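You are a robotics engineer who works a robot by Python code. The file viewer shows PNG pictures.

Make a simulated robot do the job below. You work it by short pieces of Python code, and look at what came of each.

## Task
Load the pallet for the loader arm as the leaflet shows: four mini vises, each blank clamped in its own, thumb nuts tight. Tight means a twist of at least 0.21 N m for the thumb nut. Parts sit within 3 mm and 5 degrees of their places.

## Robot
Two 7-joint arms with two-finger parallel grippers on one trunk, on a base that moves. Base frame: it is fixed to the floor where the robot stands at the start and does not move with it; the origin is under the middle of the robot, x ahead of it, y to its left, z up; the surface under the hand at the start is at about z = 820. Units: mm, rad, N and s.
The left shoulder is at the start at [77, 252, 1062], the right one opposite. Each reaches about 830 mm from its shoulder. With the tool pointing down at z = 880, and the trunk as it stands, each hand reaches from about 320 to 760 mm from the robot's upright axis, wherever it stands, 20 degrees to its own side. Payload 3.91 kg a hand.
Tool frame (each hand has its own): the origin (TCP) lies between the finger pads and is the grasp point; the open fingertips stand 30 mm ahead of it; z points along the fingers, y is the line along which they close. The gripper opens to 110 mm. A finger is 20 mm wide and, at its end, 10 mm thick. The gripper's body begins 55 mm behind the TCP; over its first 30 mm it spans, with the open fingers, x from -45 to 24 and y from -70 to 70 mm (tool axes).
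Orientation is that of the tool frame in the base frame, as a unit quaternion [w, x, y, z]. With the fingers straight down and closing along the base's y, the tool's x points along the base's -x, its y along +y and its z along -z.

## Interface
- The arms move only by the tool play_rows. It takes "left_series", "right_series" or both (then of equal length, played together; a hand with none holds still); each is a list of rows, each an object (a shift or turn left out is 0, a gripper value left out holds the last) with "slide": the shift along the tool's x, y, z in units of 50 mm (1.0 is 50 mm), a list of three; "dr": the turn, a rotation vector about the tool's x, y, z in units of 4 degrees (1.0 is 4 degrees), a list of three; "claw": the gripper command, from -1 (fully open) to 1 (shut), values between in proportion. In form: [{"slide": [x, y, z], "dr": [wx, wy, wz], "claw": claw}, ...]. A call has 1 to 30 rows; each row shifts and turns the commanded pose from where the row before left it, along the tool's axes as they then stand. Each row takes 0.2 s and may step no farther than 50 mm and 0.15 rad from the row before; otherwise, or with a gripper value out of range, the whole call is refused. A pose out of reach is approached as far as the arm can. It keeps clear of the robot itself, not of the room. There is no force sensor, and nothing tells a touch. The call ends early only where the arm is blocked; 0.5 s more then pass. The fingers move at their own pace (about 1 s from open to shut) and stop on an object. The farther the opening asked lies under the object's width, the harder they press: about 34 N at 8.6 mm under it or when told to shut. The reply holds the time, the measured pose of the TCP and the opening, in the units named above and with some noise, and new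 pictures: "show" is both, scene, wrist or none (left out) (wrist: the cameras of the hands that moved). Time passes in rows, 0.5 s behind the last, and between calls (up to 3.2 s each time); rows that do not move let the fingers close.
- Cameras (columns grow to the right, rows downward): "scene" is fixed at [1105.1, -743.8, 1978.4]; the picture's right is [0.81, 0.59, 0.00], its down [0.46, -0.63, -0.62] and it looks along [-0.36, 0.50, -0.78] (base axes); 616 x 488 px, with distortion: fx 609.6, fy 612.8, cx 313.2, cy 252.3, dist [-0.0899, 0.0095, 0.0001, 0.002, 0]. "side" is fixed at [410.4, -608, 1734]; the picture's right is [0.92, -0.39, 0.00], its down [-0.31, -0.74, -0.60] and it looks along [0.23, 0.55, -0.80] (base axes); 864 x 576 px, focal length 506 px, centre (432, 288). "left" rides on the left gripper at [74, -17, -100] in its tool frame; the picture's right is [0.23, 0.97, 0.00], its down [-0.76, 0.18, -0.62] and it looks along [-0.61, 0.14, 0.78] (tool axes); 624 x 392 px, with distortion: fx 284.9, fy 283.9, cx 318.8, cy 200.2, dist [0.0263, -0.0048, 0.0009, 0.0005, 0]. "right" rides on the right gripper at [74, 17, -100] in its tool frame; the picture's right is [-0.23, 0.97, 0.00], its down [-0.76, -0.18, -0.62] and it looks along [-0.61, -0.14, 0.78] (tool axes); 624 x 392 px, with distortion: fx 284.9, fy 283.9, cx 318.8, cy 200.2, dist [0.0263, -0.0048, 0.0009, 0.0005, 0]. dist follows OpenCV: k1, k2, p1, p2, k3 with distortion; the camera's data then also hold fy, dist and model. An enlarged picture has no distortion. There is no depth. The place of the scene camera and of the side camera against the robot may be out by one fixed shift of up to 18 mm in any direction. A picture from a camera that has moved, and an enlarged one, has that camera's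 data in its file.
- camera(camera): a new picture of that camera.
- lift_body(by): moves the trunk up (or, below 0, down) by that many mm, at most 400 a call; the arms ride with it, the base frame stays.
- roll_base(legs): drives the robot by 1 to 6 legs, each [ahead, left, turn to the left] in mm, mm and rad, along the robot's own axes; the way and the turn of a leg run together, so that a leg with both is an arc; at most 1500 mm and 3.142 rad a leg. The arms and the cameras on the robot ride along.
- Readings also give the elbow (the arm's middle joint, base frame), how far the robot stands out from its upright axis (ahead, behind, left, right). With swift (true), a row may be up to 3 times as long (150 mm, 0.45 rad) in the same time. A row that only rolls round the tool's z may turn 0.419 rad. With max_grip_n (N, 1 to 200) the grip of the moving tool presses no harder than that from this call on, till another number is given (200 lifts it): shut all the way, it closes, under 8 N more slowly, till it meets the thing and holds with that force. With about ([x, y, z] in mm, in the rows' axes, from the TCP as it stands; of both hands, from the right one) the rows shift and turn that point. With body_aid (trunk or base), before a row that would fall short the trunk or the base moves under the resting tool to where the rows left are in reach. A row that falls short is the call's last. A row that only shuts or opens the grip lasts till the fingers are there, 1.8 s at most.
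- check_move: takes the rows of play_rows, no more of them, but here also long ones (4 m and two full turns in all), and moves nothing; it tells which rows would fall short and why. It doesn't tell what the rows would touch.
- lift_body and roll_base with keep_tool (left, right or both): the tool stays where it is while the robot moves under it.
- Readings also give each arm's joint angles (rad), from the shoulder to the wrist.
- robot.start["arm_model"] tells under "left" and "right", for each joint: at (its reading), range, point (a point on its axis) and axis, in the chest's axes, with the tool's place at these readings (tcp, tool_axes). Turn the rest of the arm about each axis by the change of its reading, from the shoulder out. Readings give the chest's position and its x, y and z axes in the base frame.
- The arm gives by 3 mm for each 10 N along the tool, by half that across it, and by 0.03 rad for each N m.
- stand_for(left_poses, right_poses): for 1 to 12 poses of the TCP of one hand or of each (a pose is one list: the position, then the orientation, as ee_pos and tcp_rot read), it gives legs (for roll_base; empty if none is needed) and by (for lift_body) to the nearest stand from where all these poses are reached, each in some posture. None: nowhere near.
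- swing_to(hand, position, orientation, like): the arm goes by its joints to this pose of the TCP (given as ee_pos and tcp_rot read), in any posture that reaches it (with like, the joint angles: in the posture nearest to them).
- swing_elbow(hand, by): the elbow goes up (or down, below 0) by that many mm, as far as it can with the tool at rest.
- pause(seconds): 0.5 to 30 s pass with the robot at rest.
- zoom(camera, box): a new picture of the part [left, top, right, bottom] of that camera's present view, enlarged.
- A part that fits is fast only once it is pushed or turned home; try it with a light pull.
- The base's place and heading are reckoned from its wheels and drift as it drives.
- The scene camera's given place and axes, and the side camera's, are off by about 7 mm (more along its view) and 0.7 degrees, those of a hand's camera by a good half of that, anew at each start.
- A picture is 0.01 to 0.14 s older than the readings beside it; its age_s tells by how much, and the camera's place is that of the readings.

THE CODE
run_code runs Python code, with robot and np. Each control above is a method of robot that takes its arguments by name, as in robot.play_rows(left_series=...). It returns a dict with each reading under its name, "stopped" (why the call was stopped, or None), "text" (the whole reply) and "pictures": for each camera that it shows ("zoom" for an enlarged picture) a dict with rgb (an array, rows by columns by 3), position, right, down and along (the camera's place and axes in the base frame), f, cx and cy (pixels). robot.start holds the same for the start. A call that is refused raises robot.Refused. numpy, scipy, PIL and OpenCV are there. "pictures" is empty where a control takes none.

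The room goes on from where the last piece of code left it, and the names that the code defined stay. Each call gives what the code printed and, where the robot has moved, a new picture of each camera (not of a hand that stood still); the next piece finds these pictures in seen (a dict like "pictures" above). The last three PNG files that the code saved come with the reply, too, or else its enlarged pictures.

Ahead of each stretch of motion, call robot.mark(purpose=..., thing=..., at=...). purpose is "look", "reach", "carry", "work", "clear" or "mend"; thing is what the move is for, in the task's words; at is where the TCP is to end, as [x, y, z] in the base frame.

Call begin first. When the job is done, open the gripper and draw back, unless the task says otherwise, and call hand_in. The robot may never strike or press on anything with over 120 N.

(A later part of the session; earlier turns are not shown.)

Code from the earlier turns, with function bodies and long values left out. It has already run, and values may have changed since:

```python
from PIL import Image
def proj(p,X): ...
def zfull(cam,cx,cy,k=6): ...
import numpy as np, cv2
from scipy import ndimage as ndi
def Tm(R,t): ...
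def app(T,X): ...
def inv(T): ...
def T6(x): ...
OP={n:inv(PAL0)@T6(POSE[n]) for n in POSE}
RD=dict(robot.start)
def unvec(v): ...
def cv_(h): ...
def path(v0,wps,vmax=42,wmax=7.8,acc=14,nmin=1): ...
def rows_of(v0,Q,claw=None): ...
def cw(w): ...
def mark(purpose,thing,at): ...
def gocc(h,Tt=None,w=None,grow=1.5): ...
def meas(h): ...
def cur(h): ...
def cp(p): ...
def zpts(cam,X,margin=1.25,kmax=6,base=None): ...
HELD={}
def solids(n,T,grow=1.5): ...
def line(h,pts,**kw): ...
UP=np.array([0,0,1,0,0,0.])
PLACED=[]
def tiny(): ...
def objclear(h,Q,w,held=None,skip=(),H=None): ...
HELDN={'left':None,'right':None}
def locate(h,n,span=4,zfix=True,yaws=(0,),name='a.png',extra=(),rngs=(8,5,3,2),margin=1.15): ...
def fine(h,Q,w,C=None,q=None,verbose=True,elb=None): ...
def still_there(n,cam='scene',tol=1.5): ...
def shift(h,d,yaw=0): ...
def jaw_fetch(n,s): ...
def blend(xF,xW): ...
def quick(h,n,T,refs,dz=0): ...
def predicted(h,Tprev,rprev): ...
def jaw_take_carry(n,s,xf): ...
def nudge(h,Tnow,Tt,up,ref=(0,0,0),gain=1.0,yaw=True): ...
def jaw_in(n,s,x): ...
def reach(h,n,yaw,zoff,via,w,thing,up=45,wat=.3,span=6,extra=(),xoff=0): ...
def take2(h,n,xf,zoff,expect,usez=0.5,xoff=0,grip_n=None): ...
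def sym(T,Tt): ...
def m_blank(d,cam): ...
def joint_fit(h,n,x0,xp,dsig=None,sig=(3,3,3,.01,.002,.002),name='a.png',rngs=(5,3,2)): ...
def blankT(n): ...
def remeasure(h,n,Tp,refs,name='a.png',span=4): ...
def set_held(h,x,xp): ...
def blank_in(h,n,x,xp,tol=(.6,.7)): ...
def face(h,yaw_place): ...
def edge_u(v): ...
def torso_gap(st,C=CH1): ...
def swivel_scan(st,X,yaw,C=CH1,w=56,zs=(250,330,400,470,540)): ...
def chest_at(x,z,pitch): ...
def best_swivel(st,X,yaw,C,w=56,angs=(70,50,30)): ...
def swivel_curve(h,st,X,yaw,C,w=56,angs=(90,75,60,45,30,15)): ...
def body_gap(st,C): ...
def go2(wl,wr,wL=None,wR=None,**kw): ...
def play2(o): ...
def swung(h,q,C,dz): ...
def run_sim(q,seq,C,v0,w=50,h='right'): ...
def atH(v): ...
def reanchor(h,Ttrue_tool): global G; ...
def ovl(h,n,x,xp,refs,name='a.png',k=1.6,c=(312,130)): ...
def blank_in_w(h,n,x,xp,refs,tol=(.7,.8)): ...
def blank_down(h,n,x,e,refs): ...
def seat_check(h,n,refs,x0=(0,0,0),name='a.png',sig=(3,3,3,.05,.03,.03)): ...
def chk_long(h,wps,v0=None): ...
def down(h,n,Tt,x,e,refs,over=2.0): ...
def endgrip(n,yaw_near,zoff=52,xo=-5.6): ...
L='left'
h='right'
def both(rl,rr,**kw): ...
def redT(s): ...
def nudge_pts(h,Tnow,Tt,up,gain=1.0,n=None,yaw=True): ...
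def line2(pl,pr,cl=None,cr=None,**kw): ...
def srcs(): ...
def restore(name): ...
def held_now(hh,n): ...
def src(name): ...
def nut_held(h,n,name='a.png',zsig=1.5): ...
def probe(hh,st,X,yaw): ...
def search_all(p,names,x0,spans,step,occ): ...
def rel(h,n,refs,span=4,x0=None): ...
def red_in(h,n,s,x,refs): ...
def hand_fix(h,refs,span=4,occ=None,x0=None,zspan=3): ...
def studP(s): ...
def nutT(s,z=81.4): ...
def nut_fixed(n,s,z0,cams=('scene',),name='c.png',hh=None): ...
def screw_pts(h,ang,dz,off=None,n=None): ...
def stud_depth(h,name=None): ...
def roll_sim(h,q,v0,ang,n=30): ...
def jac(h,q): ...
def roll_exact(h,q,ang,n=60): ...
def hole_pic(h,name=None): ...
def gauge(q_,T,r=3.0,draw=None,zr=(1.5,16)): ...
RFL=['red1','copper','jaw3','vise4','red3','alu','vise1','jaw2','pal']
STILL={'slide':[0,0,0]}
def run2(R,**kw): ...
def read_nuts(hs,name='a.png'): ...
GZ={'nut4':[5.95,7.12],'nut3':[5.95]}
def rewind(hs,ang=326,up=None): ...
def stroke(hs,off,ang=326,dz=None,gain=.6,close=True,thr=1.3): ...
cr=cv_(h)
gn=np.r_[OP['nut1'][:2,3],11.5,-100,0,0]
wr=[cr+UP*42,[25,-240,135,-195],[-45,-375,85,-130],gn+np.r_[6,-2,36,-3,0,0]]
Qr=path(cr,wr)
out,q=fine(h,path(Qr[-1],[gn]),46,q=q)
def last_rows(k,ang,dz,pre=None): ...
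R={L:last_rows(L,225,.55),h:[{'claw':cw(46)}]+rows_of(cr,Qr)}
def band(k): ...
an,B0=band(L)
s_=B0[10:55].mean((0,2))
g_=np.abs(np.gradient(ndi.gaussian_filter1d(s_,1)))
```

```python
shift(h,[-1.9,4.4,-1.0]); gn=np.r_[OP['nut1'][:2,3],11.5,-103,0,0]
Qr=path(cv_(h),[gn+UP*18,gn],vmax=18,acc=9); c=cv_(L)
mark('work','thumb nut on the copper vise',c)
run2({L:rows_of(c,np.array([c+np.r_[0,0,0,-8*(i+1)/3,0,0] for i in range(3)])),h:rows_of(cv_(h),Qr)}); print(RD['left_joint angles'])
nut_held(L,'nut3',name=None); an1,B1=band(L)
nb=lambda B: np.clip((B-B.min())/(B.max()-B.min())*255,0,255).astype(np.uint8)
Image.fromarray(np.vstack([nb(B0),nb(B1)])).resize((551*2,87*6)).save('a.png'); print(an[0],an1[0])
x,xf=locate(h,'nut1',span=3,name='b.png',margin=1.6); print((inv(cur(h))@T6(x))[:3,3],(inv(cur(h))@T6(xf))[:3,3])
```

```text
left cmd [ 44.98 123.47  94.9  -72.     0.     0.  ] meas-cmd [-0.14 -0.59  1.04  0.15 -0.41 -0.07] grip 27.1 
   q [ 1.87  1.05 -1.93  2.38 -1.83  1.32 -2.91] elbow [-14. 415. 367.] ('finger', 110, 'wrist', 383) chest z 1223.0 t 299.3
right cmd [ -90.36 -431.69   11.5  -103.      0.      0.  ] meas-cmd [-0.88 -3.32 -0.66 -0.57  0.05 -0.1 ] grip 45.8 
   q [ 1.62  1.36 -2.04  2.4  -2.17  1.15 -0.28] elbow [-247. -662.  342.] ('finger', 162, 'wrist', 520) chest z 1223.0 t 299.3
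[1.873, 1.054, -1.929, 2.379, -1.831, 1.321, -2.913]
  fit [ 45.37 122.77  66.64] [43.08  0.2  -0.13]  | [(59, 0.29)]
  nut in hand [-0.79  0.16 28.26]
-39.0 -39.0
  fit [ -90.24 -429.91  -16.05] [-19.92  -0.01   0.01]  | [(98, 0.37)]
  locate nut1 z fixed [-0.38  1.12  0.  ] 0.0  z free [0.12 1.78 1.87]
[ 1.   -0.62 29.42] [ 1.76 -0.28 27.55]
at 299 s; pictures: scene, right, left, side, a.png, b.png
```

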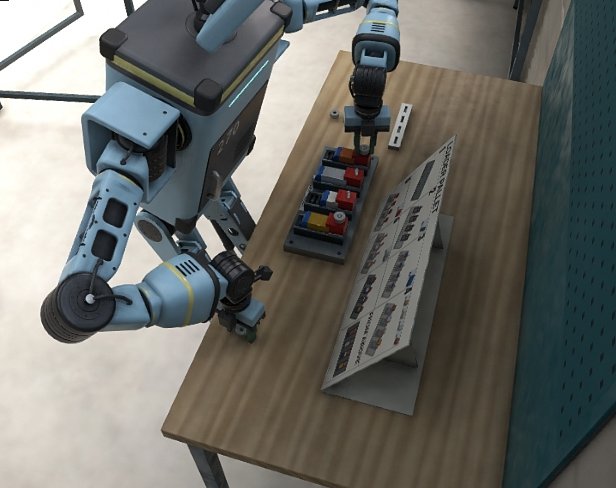

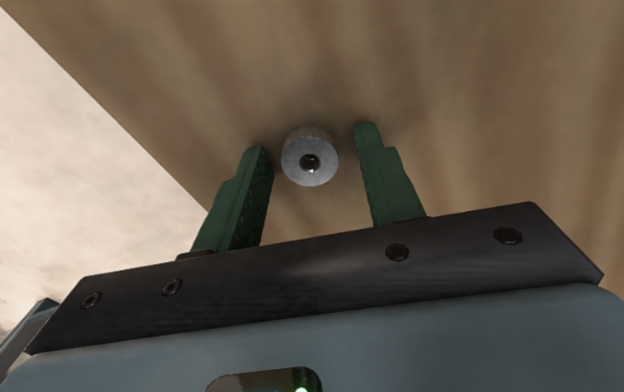

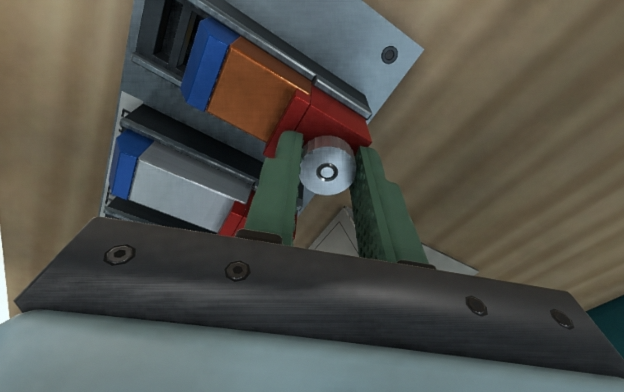

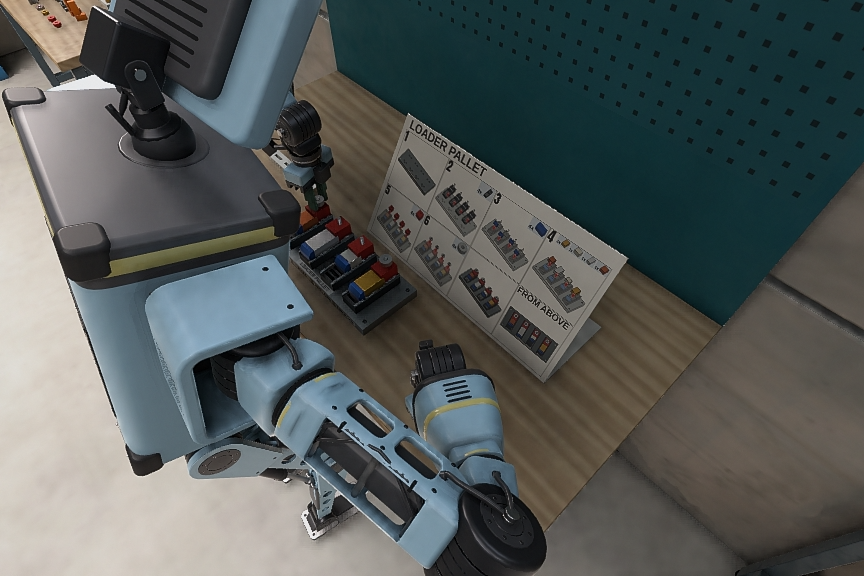

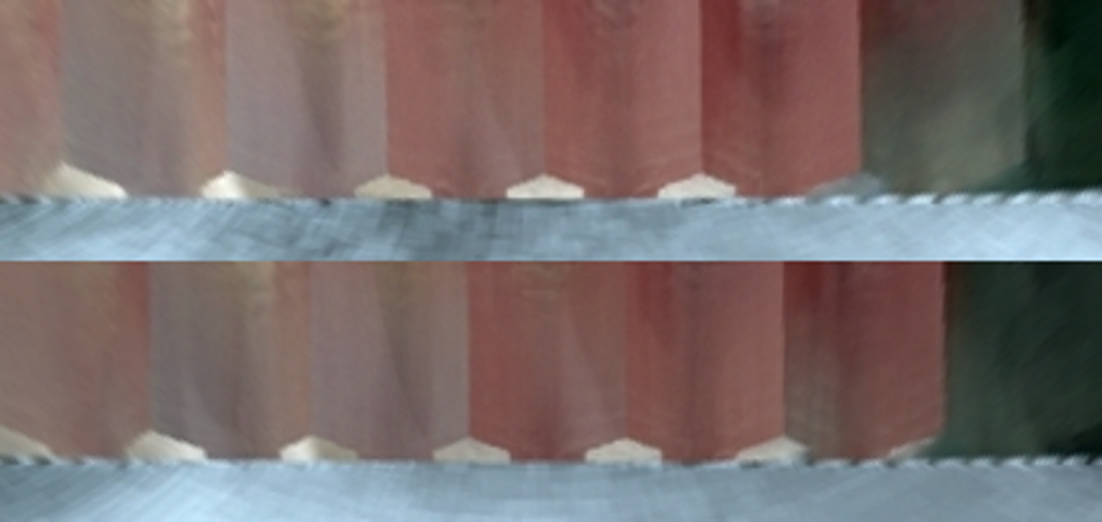

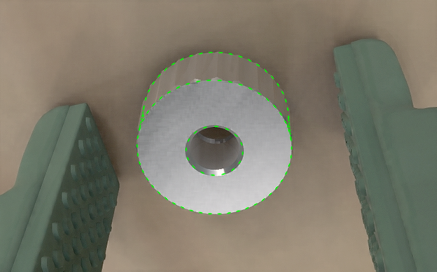

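```python
def hand_yaw(k,refs,occ):
    xp=hand_fix(k,refs,2.5,occ); return np.degrees(xp[3]),xp
oc=gocc(L)+solids('nut3',cur(L)@HELD[L]); y0=[hand_yaw(L,RFL,oc)[0] for i in range(2)]; q0=np.array(RD['left_joint angles'])
pA=zfull(L,312,100,1.6)
mark('clear','thumb nut on the copper vise',cv_(L))
run2({L:[STILL,STILL,{'claw':cw(46)}],h:[{'slide':[1.2/50,-.3/50,-.8/50]},STILL,{'claw':1.0}]})
oc=gocc(L)+solids('nut3',cur(L)@HELD[L]); y1=[hand_yaw(L,RFL,oc)[0] for i in range(2)]; q1=np.array(RD['left_joint angles'])
print('hand yaw against the vise',-np.array(y0),-np.array(y1)); print(np.round(q1-q0,3).tolist())
HELD[h]=inv(cur(h))@T6(xf); HELD[h][:3,3]=[.3,0,29.2]; HELDN[h]='nut1'; nut_held(h,'nut1',name='b.png')
```

```text
left cmd [ 44.98 123.47  94.9  -72.     0.     0.  ] meas-cmd [-0.08 -0.72  1.34 -0.26 -0.24 -0.08] grip 45.7 
   q [ 1.87  1.05 -1.93  2.38 -1.83  1.32 -2.92] elbow [-12. 422. 365.] ('finger', 106, 'wrist', 382) chest z 1223.0 t 301.0
right cmd [ -90.38 -430.45   12.3  -103.      0.      0.  ] meas-cmd [ 0.39 -2.88 -1.16 -0.57  0.05 -0.1 ] grip 26.6 
   q [ 1.62  1.35 -2.03  2.4  -2.17  1.16 -0.27] elbow [-243. -661.  338.] ('body', 166, 'wrist', 520) chest z 1223.0 t 301.0
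hand yaw against the vise [0.2  0.23] [-0.27 -0.26]
[0.0, 0.0, 0.002, -0.002, 0.004, 0.0, -0.01]
  fit [ -90.52 -430.14  -16.04] [-19.92  -0.04   0.1 ]  | [(60, 0.41)]
  nut in hand [ 0.27 -0.21 28.34]
at 301 s; pictures: scene, right, left, side, b.png
```

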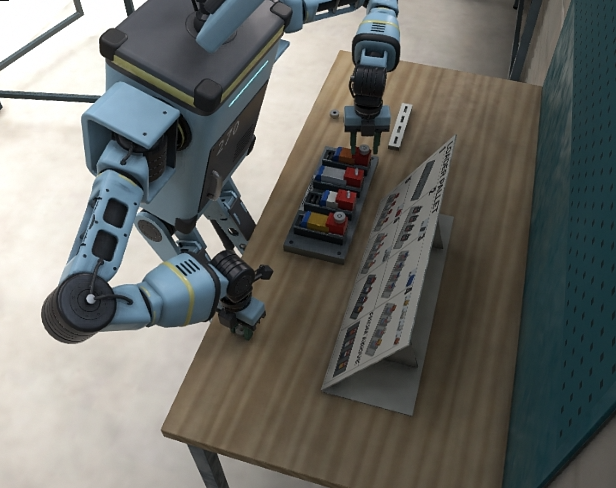

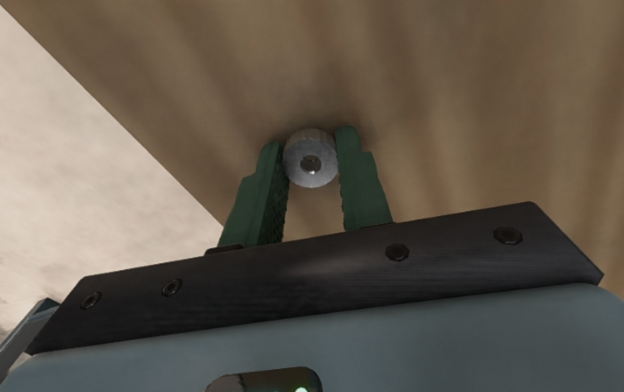

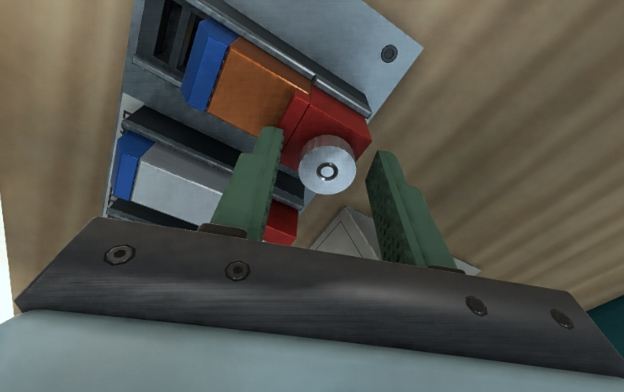

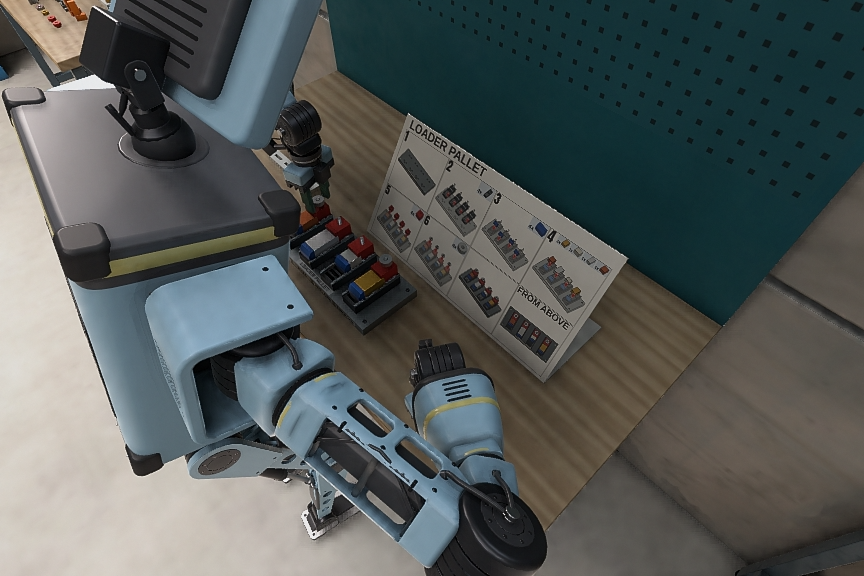

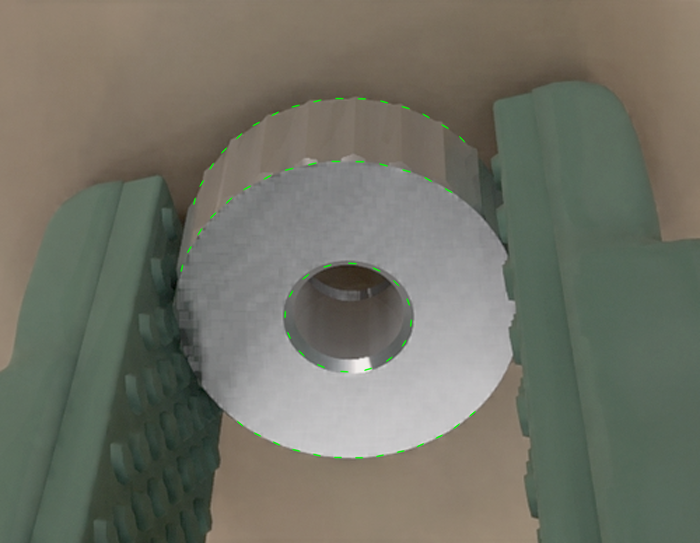

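```python
OP['nut3']=nutT(0,65.85); HELDN[L]=None; PLACED.append('nut3')
print(still_there('nut2'),OP['nut2'][:3,3])
shift(h,meas(h)[:3,3]+[.3,-.5,0]-cur(h)[:3,3]); shift(L,meas(L)[:3,3]+[.9,.7,-1.7]-cur(L)[:3,3])
cr=cv_(h); cl=cv_(L)
vr=cr.copy(); vr[3]=76; vr[:3]+=nutT(2)[:3,3]+[0,0,10]-(unvec(vr)@HELD[h])[:3,3]
wr=[cr+np.r_[2,1,24,0,0,0],[-40,-365,88,-75],[25,-210,142,0],vr+np.r_[-2,-12,26,-8,0,0],vr]
gn=np.r_[OP['nut2'][:2,3]+[0,4],11.5,95,0,0]
wl=[cl+UP*38,[40,215,122,-25],[-35,310,78,55],gn+np.r_[6,0,36,-3,0,0]]
o=go2(wl,wr); Ql,Qr=o['left'][0],o['right'][0]; print(len(Ql))
objclear(L,Ql,46); objclear(h,Qr,27,held='nut1'); out,qr_=fine(h,Qr,27); out,q=fine(L,Ql,46); out,q=fine(L,path(Ql[-1],[gn]),46,q=q)
print(robot.check_move(left_series=o['left'][1][:30],right_series=o['right'][1][:30])['text'])
r=chk_long(L,list(Ql[:-1][::2])+[Ql[-1],gn+UP*15,gn])
r=chk_long(h,list(Qr[:-1][::2])+[vr-UP*25]+[vr-UP*25-np.r_[0,0,0,a,0,0] for a in np.linspace(40,326,8)])
print(roll_exact(h,qr_,-326))
tiny()
```

```text
there? nut2 [-0.1  -0.07] 87 105
True [-92.71 342.22 -17.91]
27
 gaps [(9.3, 'nut3'), (17.1, 'red1'), (19.1, 'vise4'), (24.4, 'nut2')] leaflet 109
 gaps [(11.0, 'vise3'), (27.0, 'red2'), (33.8, 'nut4'), (35.0, 'vise2')] leaflet 90
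 leaflet: hand [169. 167. 159. 151. 144. 140. 136. 134. 131. 130. 129. 128. 128. 129. 130. 127. 122. 118. 113. 110. 107. 104. 101.  99.  97.  88.  84.] 
          arm [222. 229. 224. 217. 210. 205. 201. 198. 194. 191. 188. 185. 182. 180. 177. 175. 173. 171. 170. 169. 167. 165. 163. 162. 159. 152. 148.] 
 wall 380.0 err 0.0 q [ 1.86 -0.   -1.76  1.76 -1.62  1.39 -2.83] elbow [  36. -344.  368.]
 leaflet: hand [105. 113. 128. 144. 159. 166. 170. 174. 178. 183. 189. 196. 204. 213. 222. 232. 241. 249. 257. 267. 276. 286. 285. 286. 289. 291. 292.] 
          arm [163. 174. 183. 193. 204. 214. 222. 230. 238. 246. 254. 263. 272. 282. 292. 301. 311. 321. 330. 338. 346. 353. 361. 369. 375. 379. 381.] 
 wall 391.0 err 0.0 q [ 1.84  2.06 -2.16  2.47 -2.06  1.2  -0.92] elbow [-330.  488.  363.]
 leaflet: hand [288. 283. 281.] 
          arm [379. 375. 373.] 
 wall 528.0 err 0.0 q [ 1.83  2.   -2.3   2.41 -2.17  1.08 -0.8 ] elbow [-313.  492.  360.]
every row is in reach
every row is in reach
every row is in reach
(array([ 1.7 ,  0.02, -1.62,  1.76, -1.74,  1.56,  2.84]), array([363., 358., 351., 343., 332., 320.]))
at 301 s; pictures: scene, side, z.png
```

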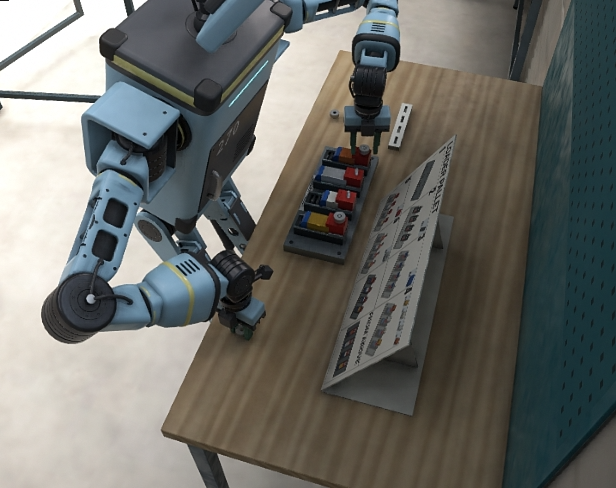

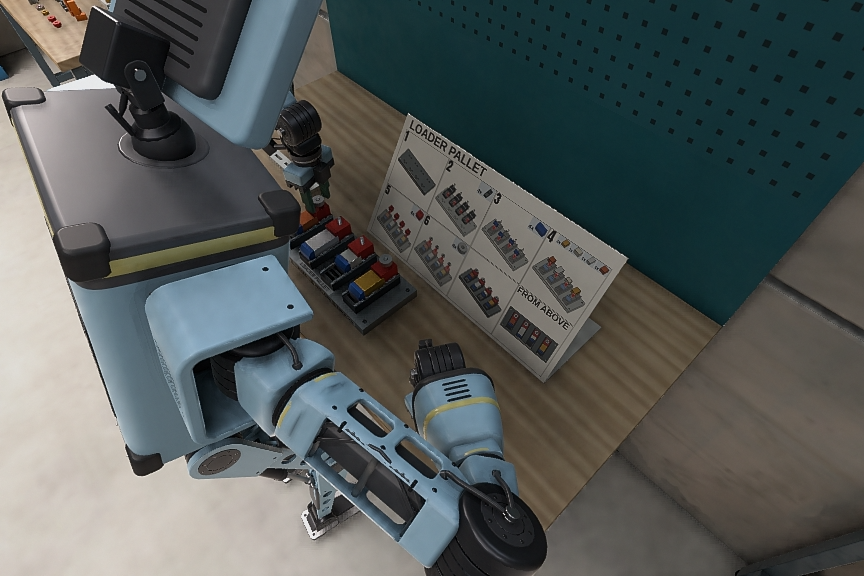

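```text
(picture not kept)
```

```python
mark('carry','thumb nut to its stud',vr)
play2(o)
xl,xfl=locate(L,'nut2',span=10,name='b.png',margin=2.0)
RFR=['red2','white','jaw1','vise3','red4','brass','jaw0','vise2','red3','alu','vise1','pal']
nut_held(h,'nut1',name=None); x,xp=rel(h,'nut1',RFR,span=3.5); print(x[:3]-nutT(2)[:3,3]); ovl(h,'nut1',x,xp,RFR,name='a.png',k=1.8)
```

```text
left cmd [-86.71 346.22  47.5   92.     0.     0.  ] meas-cmd [ 0.32 -0.91  0.34 -0.29 -0.44 -0.18] grip 45.7 
   q [ 1.85  2.08 -2.15  2.47 -2.05  1.2  -0.94] elbow [-335.  484.  361.] ('cam', 299, 'body', 524) chest z 1220.2 t 307.0
right cmd [ 45.28 -40.82 119.74  76.     0.     0.  ] meas-cmd [ 1.16  0.62  0.1  -0.47  0.01 -0.26] grip 26.6 
   q [ 1.87 -0.01 -1.76  1.76 -1.61  1.38 -2.81] elbow [  35. -342.  367.] ('finger', 85, 'fore', 373) chest z 1220.2 t 307.0
  fit [-93.61 343.53 -16.33] [-19.92   0.02   0.03]  | [(103, 0.43)]
  locate nut2 z fixed [-1.12  1.83  0.  ] 0.0  z free [-0.9   1.3   1.57]
  fit [ 45.44 -41.06  91.31] [159.08  -0.17   0.13]  | [(60, 0.33)]
  nut in hand [ 0.19 -0.22 28.43]
  rel nut1 [ 47.34 -40.56  90.68] 158.85 true-reading [ 0.78 -0.12 -0.74]
[1.92 0.57 9.28]
at 307 s; pictures: scene, right, left, side, b.png, a.png
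```

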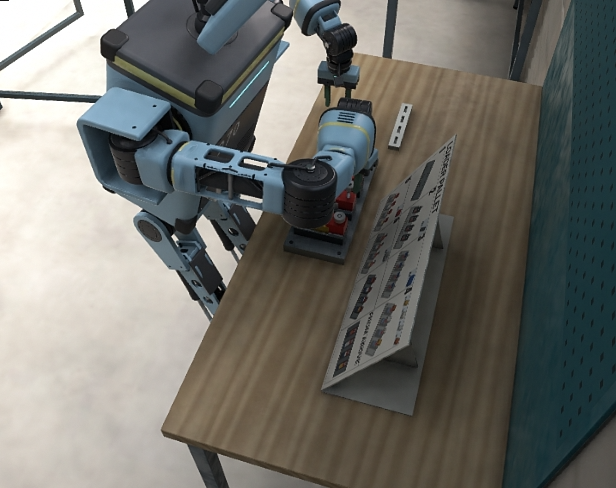

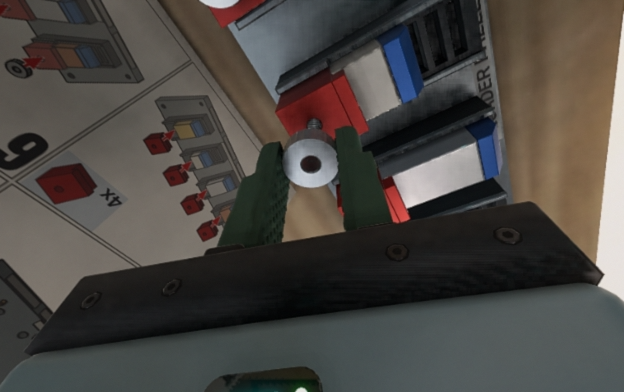

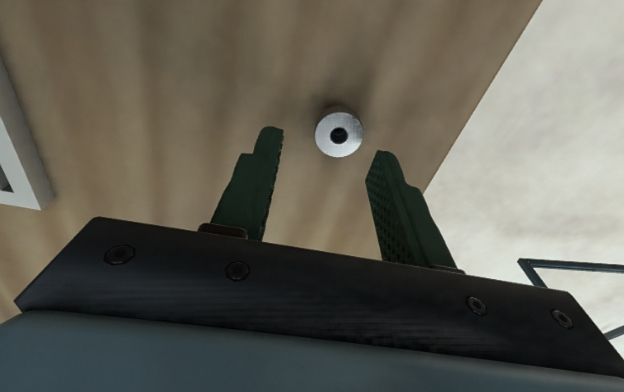

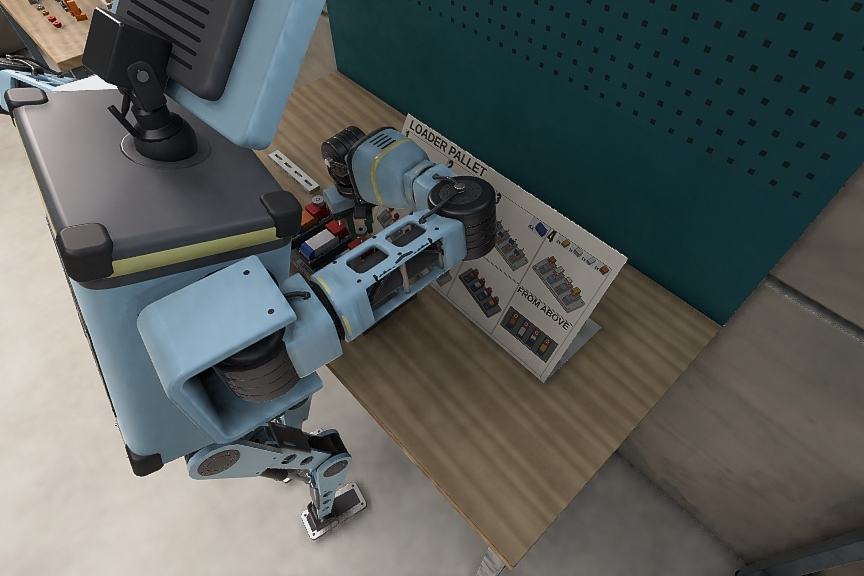

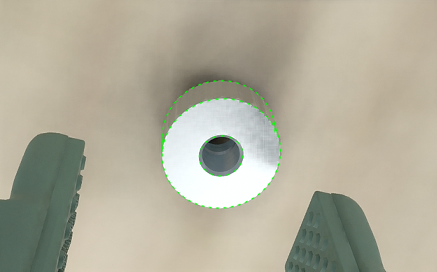

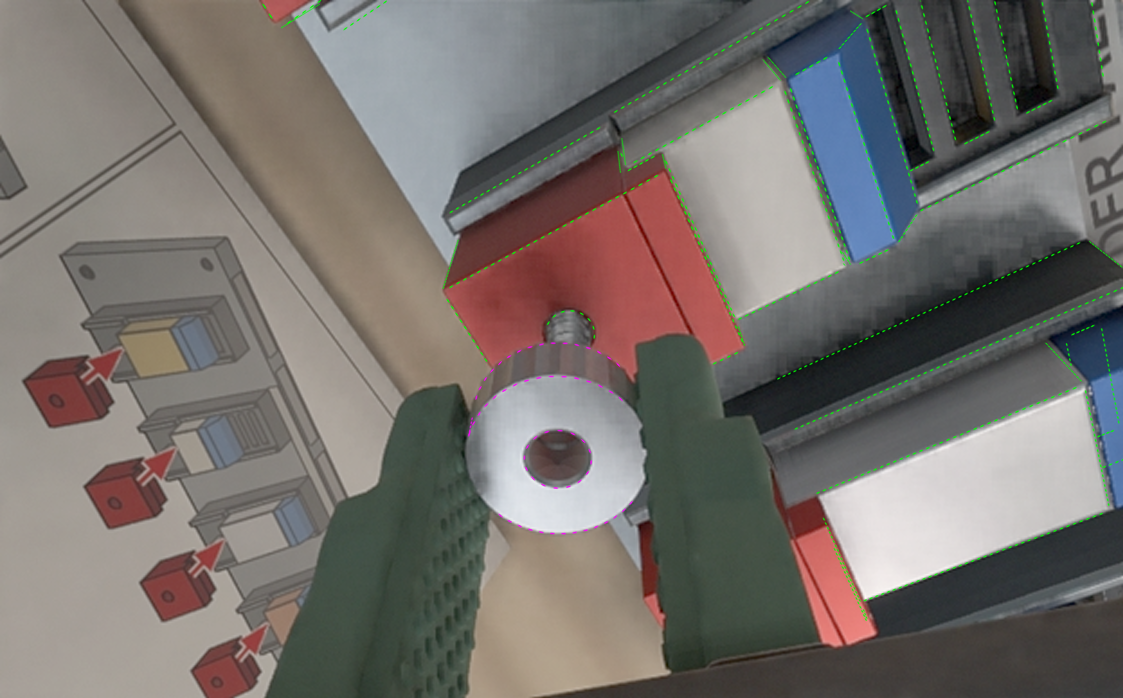

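```python
OP['nut2'][:3,3]=[xfl[0]-.05,xfl[1]+.1,-16.7]; gn=np.r_[OP['nut2'][:2,3],12.8,92,0,0]
Ql=path(cv_(L),[gn+UP*17,gn],vmax=18,acc=9); pr=nudge_pts(h,T6(x),nutT(2)@Tm(np.eye(3),[.5,.1,0]),3.0,n=3,yaw=False,gain=.85)
run2({L:rows_of(cv_(L),Ql),h:rows_of(cv_(h),np.array(pr))})
xl,xfl=locate(L,'nut2',span=3,name='b.png',margin=1.6); print((inv(cur(L))@T6(xl))[:3,3],(inv(cur(L))@T6(xfl))[:3,3])
x,xp=rel(h,'nut1',RFR,span=2.5); e=x[:3]-nutT(2)[:3,3]; print(e)
```

```text
left cmd [-93.66 343.63  12.8   92.     0.     0.  ] meas-cmd [ 0.3  -1.1   0.64 -0.29 -0.44 -0.18] grip 45.7 
   q [ 1.74  1.99 -2.22  2.42 -2.16  1.04 -0.84] elbow [-305.  495.  368.] ('cam', 288, 'wrist', 528) chest z 1219.6 t 308.3
right cmd [ 45.97 -40.72 112.83  76.     0.     0.  ] meas-cmd [-0.03  0.6   2.21 -0.47  0.06 -0.36] grip 26.6 
   q [ 1.87 -0.01 -1.77  1.76 -1.62  1.37 -2.81] elbow [  40. -345.  367.] ('finger', 83, 'fore', 373) chest z 1219.6 t 308.3
  fit [-94.26 343.38 -16.28] [-19.92   0.05   0.02]  | [(97, 0.38)]
  locate nut2 z fixed [-0.67 -0.03  0.  ] 0.0  z free [-0.6  -0.24  0.42]
[ 0.    0.67 29.5 ] [ 0.22  0.61 29.08]
  rel nut1 [ 46.55 -40.77  83.78] 158.83 true-reading [ 0.51 -0.4  -2.83]
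[1.14 0.37 2.38]
at 308 s; pictures: scene, right, left, side, b.png
```

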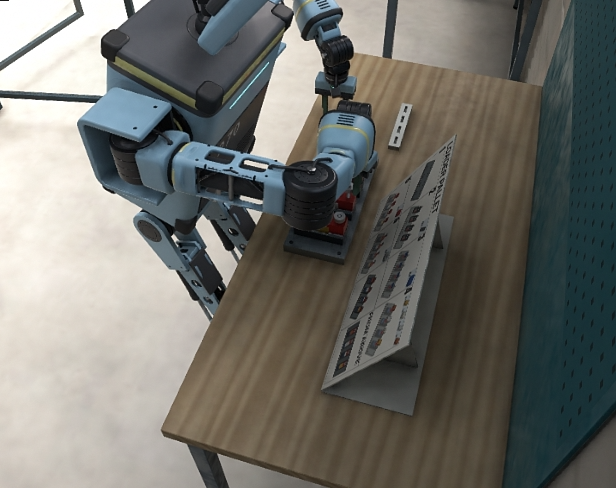

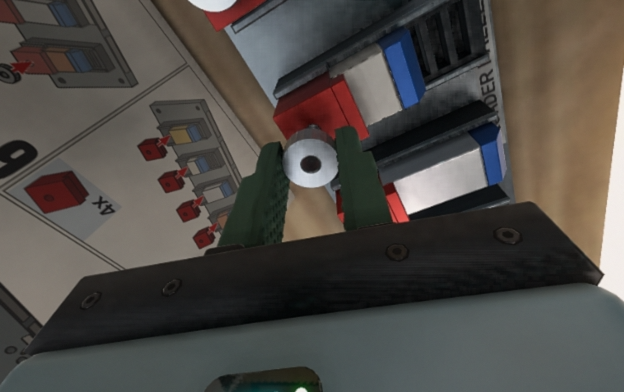

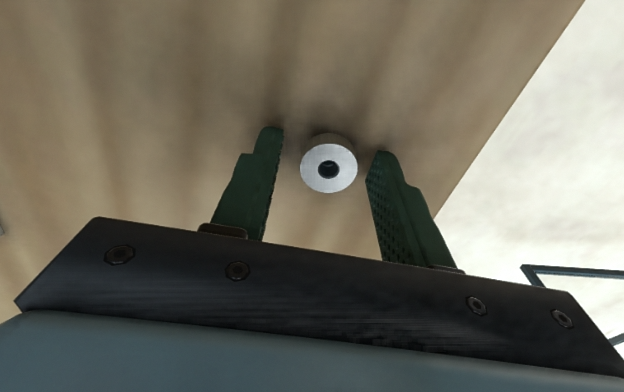

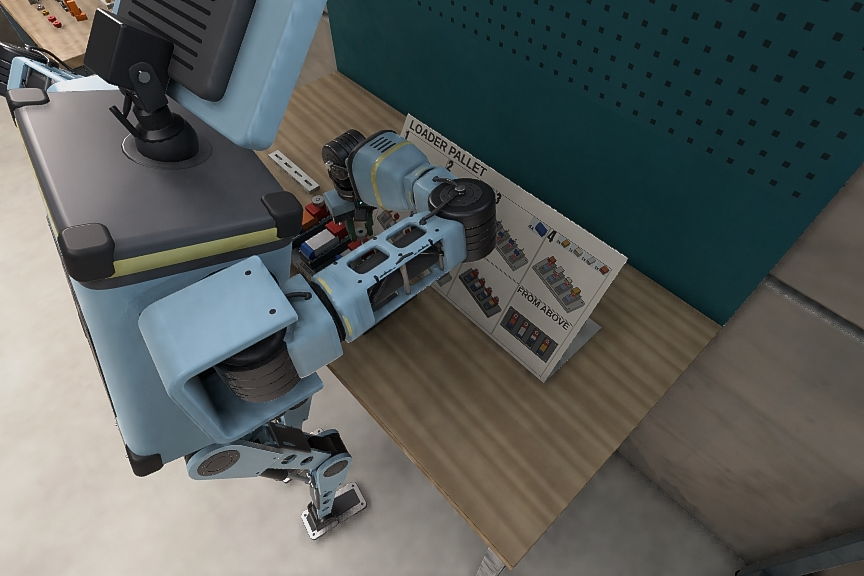

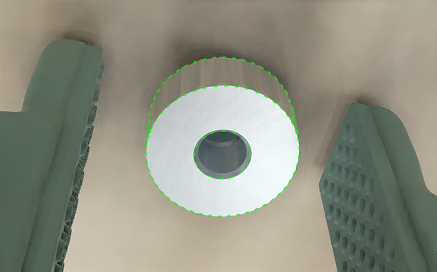

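```python
mark('carry','thumb nut onto its stud',np.r_[studP(2)[:2],100])
c=cv_(h); d=np.r_[-.4,-.2,0,0,0,0]
run2({h:rows_of(c,np.array([c+d-UP*z for z in(.8,2.6,4.8,6.6,7.6)])),L:[{'slide':[0,0,0],'claw':1.0}]})
HELD[L]=inv(cur(L))@T6(xfl); HELD[L][1,3]=0; HELDN[L]='nut2'; nut_held(L,'nut2',name=None)
nut_held(h,'nut1',name=None); x,xp=rel(h,'nut1',RFR,span=2.5); e=x[:3]-nutT(2)[:3,3]; print(e)
assert e[2]<-3
c=cv_(h); d=np.r_[-(e[:2]-[.5,.1])*.4,0,0,0,0]; dz=x[2]-71.5+2.2
line(h,[c+d-UP*z*dz for z in(.25,.55,.82,1)])
read_nuts([h]); x,xp=rel(h,'nut1',RFR,span=2.5); print(x[:3]-nutT(2)[:3,3])
```

```text
right cmd [ 45.57 -40.92 105.23  76.     0.     0.  ] meas-cmd [-0.13  0.88 -0.09 -0.47  0.01 -0.26] grip 26.6 
   q [ 1.85 -0.01 -1.78  1.76 -1.64  1.36 -2.81] elbow [  40. -344.  358.] ('finger', 79, 'fore', 373) chest z 1219.7 t 310.0
left cmd [-93.66 343.63  12.8   92.     0.     0.  ] meas-cmd [ 0.21 -1.07  0.54 -0.29 -0.44 -0.18] grip 25.1 
   q [ 1.74  1.99 -2.22  2.42 -2.16  1.04 -0.84] elbow [-305.  495.  368.] ('cam', 288, 'wrist', 528) chest z 1219.7 t 310.0
  fit [-93.78 343.41 -16.43] [-19.92   0.16   0.14]  | [(55, 0.48)]
  nut in hand [ 0.21  0.12 29.23]
  fit [ 45.66 -41.29  76.98] [159.08  -0.02   0.13]  | [(60, 0.33)]
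  nut in hand [ 0.33 -0.18 28.25]
  rel nut1 [ 46.12 -41.45  76.61] 158.83 true-reading [ 0.63 -1.04 -0.29]
[ 0.7  -0.32 -4.79]
right cmd [ 45.49 -40.76  97.92  76.     0.     0.  ] meas-cmd [ 0.41  1.4   1.82 -0.47  0.01 -0.26] grip 26.6 
   q [ 1.84 -0.01 -1.79  1.75 -1.64  1.36 -2.81] elbow [  39. -342.  356.] ('finger', 77, 'fore', 374) chest z 1220.4 t 311.1
  fit [ 45.6  -41.08  69.56] [159.08   0.18   0.08]  | [(60, 0.29)]
  nut in hand [ 0.28 -0.19 28.36]
  gauge nut1 [5.9] 68
  rel nut1 [ 45.59 -41.1   70.57] 158.86 true-reading [-0.36 -1.43 -0.81]
[  0.17   0.04 -10.83]
at 311 s; pictures: scene, right, left, side, a.png
```

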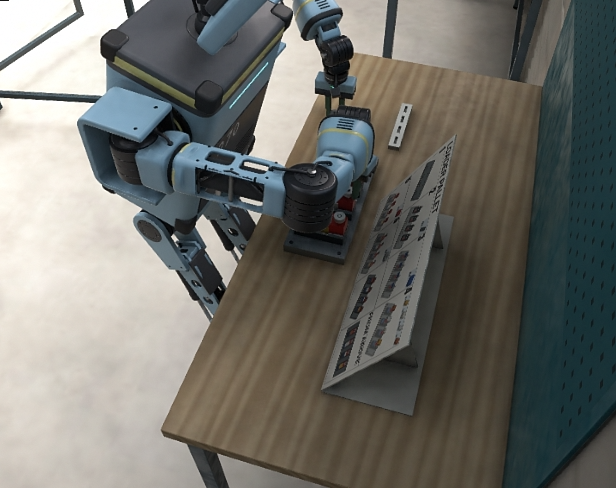

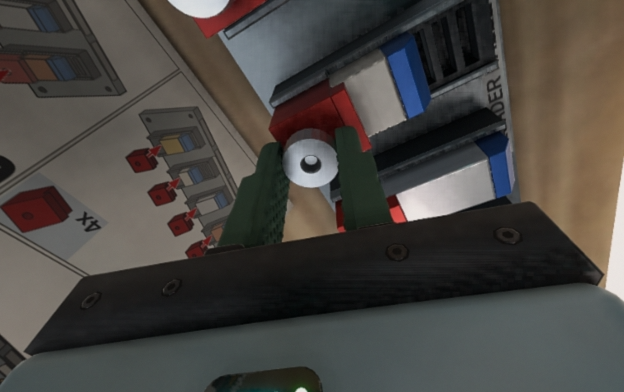

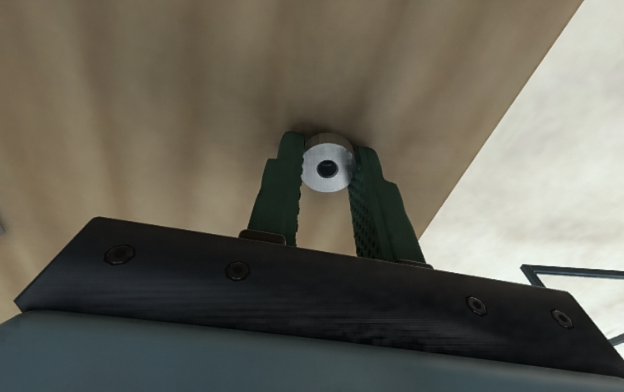

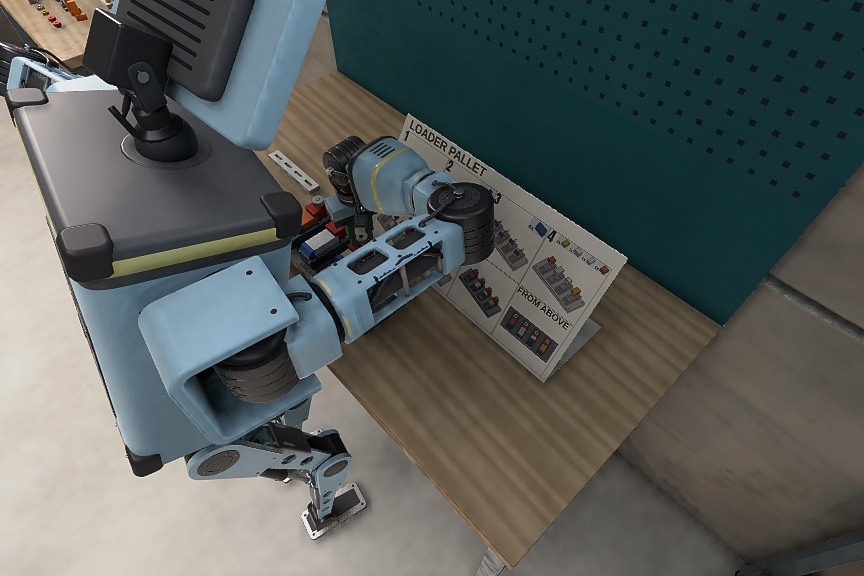

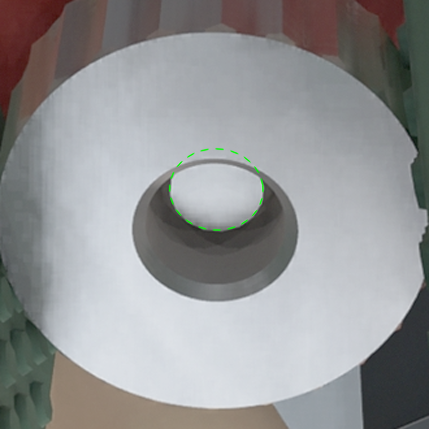

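```python
mark('work','thumb nut on the nylon vise',cv_(h))
objclear(h,screw_pts(h,-326,1.0),38,skip=('red2','vise3'))
run2({h:rows_of(cv_(h),np.array(screw_pts(h,-326,1.1)))}); read_nuts([h])
assert GZ['nut1'][-1]-GZ['nut1'][-2]>.85
for k in range(3):
    off=rewind([h],up={h:1.8 if k==0 else 0})
    assert np.hypot(*off[h][:2])<3
    stroke([h],off); print(RD['right_joint angles'])
    assert GZ['nut1'][-1]-GZ['nut1'][-2]>.8
```

```text
gaps [(19.9, 'white'), (20.4, 'jaw1'), (28.1, 'red3'), (28.1, 'red4')] leaflet 74
right cmd [  45.49  -40.76   96.82 -250.      0.      0.  ] meas-cmd [ 0.32  0.57  2.62 -0.21  0.08  0.08] grip 26.6 
   q [ 1.59  0.02 -1.57  1.75 -1.85  1.62  2.82] elbow [  24. -350.  282.] ('finger', 79, 'fore', 380) chest z 1221.6 t 314.5
  fit [ 45.74 -40.96  68.67] [-166.92    0.04    0.14]  | [(60, 0.21)]
  nut in hand [ 0.28 -0.16 28.16]
  gauge nut1 [5.9, 7.1] 84
right cmd [ 45.49 -40.76  98.62  76.     0.     0.  ] meas-cmd [-0.85 -0.6   2.02  0.02  0.26 -0.25] grip 37.7 
   q [ 1.83 -0.01 -1.79  1.75 -1.65  1.36 -2.82] elbow [  37. -340.  356.] ('finger', 73, 'fore', 375) chest z 1221.9 t 318.2
  nut in the open right hand [-0.62 -0.17 29.23]
right cmd [  45.49  -40.76   97.49 -250.      0.      0.  ] meas-cmd [-0.77 -0.09  1.65 -0.21  0.08  0.08] grip 26.5 
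   q [ 1.6   0.02 -1.58  1.75 -1.84  1.6   2.83] elbow [  24. -348.  287.] ('finger', 78, 'fore', 380) chest z 1222.0 t 321.9
  fit [ 45.46 -40.33  68.49] [-166.92    0.04    0.04]  | [(59, 0.3)]
  nut in hand [-0.41 -0.12 29.  ]
  gauge nut1 [5.9, 7.1, 8.25] 124
[1.6, 0.017, -1.581, 1.747, -1.836, 1.6, 2.826]
right cmd [ 45.49 -40.76  97.49  76.     0.     0.  ] meas-cmd [-0.06  1.88  1.75 -0.22  0.2   0.11] grip 38.3 
   q [ 1.83 -0.01 -1.8   1.74 -1.64  1.35 -2.82] elbow [  37. -341.  357.] ('finger', 73, 'fore', 374) chest z 1223.1 t 325.6
  nut in the open right hand [ 0.68  0.38 29.85]
right cmd [  45.49  -40.76   96.36 -250.      0.      0.  ] meas-cmd [-1.38 -0.62  2.18 -0.46  0.    0.  ] grip 25.1 
   q [ 1.59  0.02 -1.57  1.75 -1.85  1.61  2.83] elbow [  28. -348.  283.] ('finger', 78, 'fore', 380) chest z 1221.4 t 329.3
  fit [ 45.55 -40.47  67.09] [-166.92   -0.03    0.03]  | [(55, 0.14)]
  nut in hand [-0.25 -0.16 29.27]
  gauge nut1 [5.9, 7.1, 8.25, 9.35] 124
[1.593, 0.016, -1.574, 1.747, -1.847, 1.611, 2.829]
right cmd [ 45.49 -40.76  96.36  76.     0.     0.  ] meas-cmd [ 0.54 -0.89  0.68 -0.14  0.15 -0.05] grip 38.0 
   q [ 1.83 -0.01 -1.8   1.75 -1.65  1.35 -2.82] elbow [  39. -342.  353.] ('finger', 70, 'fore', 374) chest z 1222.1 t 333.0
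  nut in the open right hand [-1.    0.12 28.44]
right cmd [  45.49  -40.76   95.23 -250.      0.      0.  ] meas-cmd [-1.44 -0.17 -0.29 -0.57  0.    0.  ] grip 26.1 
   q [ 1.6   0.02 -1.59  1.75 -1.84  1.59  2.83] elbow [  24. -353.  286.] ('finger', 75, 'fore', 378) chest z 1221.6 t 337.2
  fit [ 45.36 -40.04  67.05] [-166.92    0.01    0.08]  | [(58, 0.43)]
  nut in hand [-0.71 -0.13 28.18]
  gauge nut1 [5.9, 7.1, 8.25, 9.35, 10.5] 144
[1.602, 0.017, -1.588, 1.745, -1.84, 1.595, 2.834]
at 337 s; pictures: scene, right, side, a.png
```

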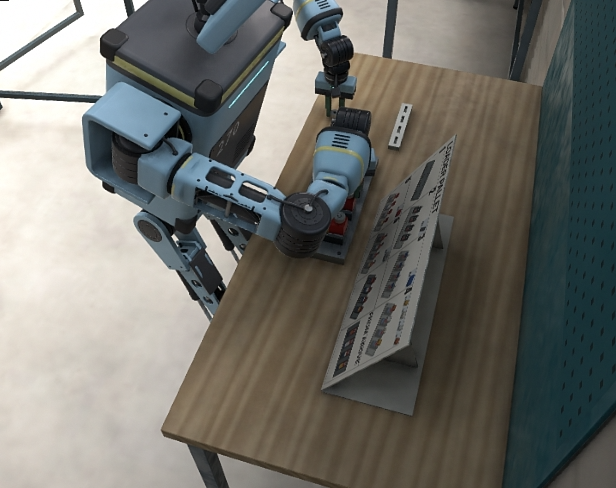

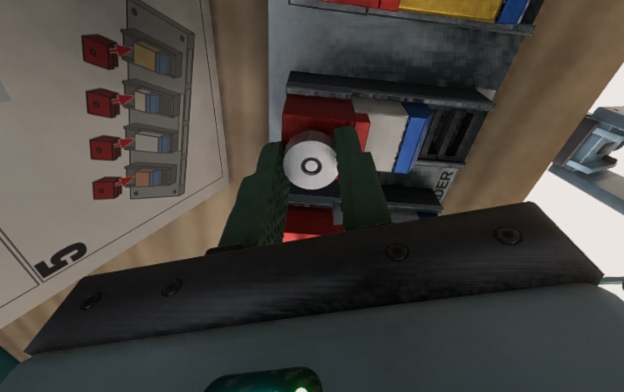

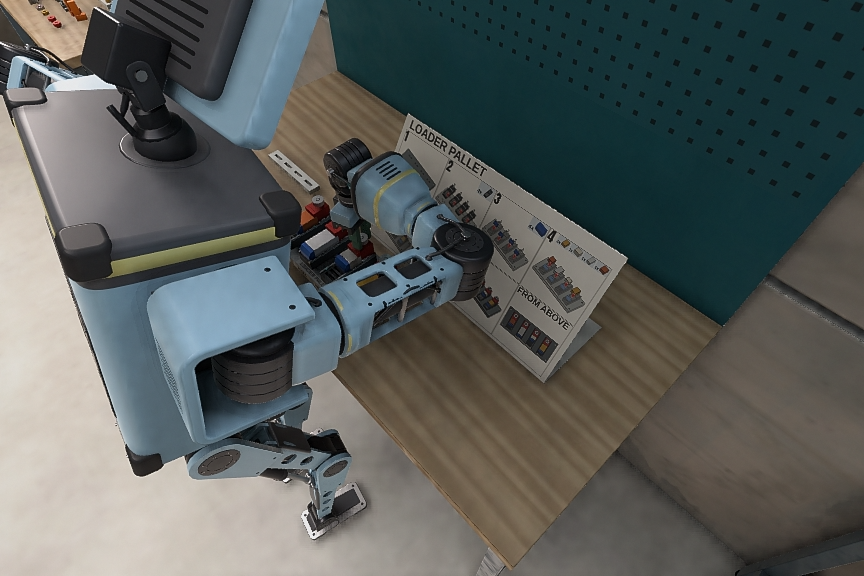

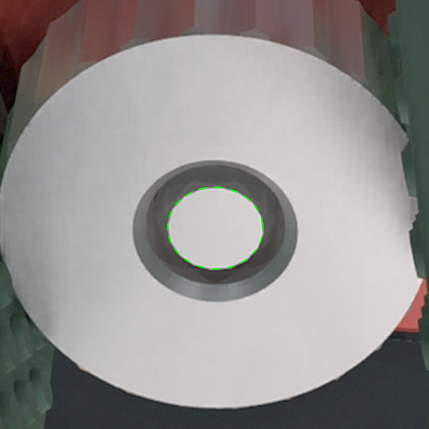

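```python
off=rewind([h],ang=262,up={h:.5}); assert np.hypot(*off[h][:2])<3
stroke([h],off,ang=262,dz={h:.55}); print(RD['right_joint angles'])
oc=gocc(h)+solids('nut1',cur(h)@HELD[h]); y0=[hand_yaw(h,RFR,oc)[0] for i in range(2)]; q0=np.array(RD['right_joint angles']); print(-np.array(y0))
an,B0=band(h)
```

```text
right cmd [ 45.49 -40.76  95.73  12.     0.     0.  ] meas-cmd [-1.73 -0.39 -1.09  0.26 -0.02 -0.23] grip 38.0 
   q [ 1.81 -0.01 -1.78  1.75 -1.67  1.37 -1.71] elbow [  36. -346.  348.] ('finger', 87, 'fore', 374) chest z 1221.7 t 340.3
  nut in the open right hand [-1.16  0.08 28.43]
right cmd [  45.49  -40.76   95.18 -250.      0.      0.  ] meas-cmd [-1.68  0.02  0.06 -0.31  0.16  0.16] grip 25.6 
   q [ 1.61  0.02 -1.59  1.75 -1.83  1.59  2.83] elbow [  25. -348.  289.] ('finger', 76, 'fore', 378) chest z 1221.3 t 343.4
  fit [ 45.59 -40.74  66.34] [-166.92    0.08    0.06]  | [(55, 0.42)]
  nut in hand [ 0.02 -0.1  28.84]
  gauge nut1 [5.9, 7.1, 8.25, 9.35, 10.5, 11.0] 135
[1.606, 0.016, -1.588, 1.745, -1.834, 1.595, 2.829]
[0.29 0.3 ]
at 343 s; pictures: scene, side, a.png
```

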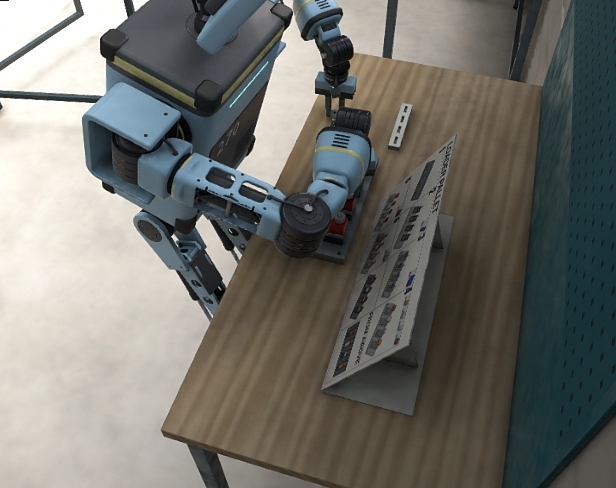

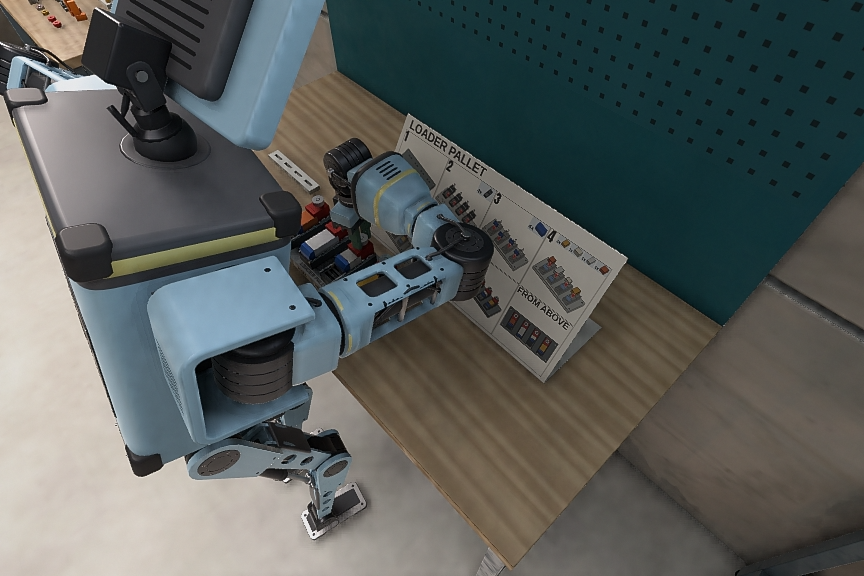

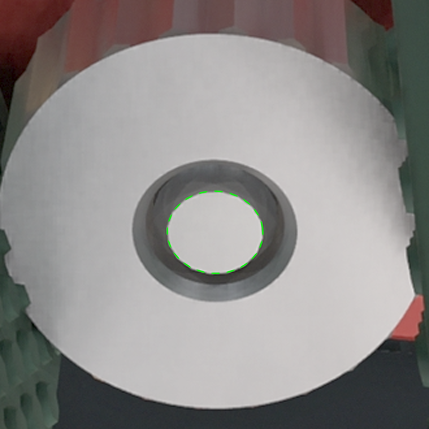

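```python
c=cv_(h); run2({h:rows_of(c,np.array([c+np.r_[0,0,0,-8*(i+1)/3,0,0] for i in range(3)]))}); print(RD['right_joint angles'])
nut_held(h,'nut1',name=None); an1,B1=band(h)
oc=gocc(h)+solids('nut1',cur(h)@HELD[h]); y0=[hand_yaw(h,RFR,oc)[0] for i in range(2)]; q0=np.array(RD['right_joint angles']); print(-np.array(y0))
Image.fromarray(np.vstack([nb(B0),nb(B1)])).resize((551*2,87*6)).save('a.png'); print(an[0],an1[0])
```

```text
right cmd [  45.49  -40.76   95.18 -258.      0.      0.  ] meas-cmd [-1.74  0.47 -0.04  0.87  0.09  0.08] grip 25.1 
   q [ 1.59  0.02 -1.58  1.75 -1.84  1.61  2.95] elbow [  25. -349.  284.] ('finger', 76, 'fore', 379) chest z 1221.3 t 344.4
[1.593, 0.016, -1.58, 1.745, -1.845, 1.606, 2.948]
  fit [ 45.69 -41.09  66.18] [-174.92    0.01    0.02]  | [(55, 0.2)]
  nut in hand [ 0.37 -0.13 28.99]
[0.79 0.85]
-71.0 -72.0
at 344 s; pictures: scene, right, side, a.png
```

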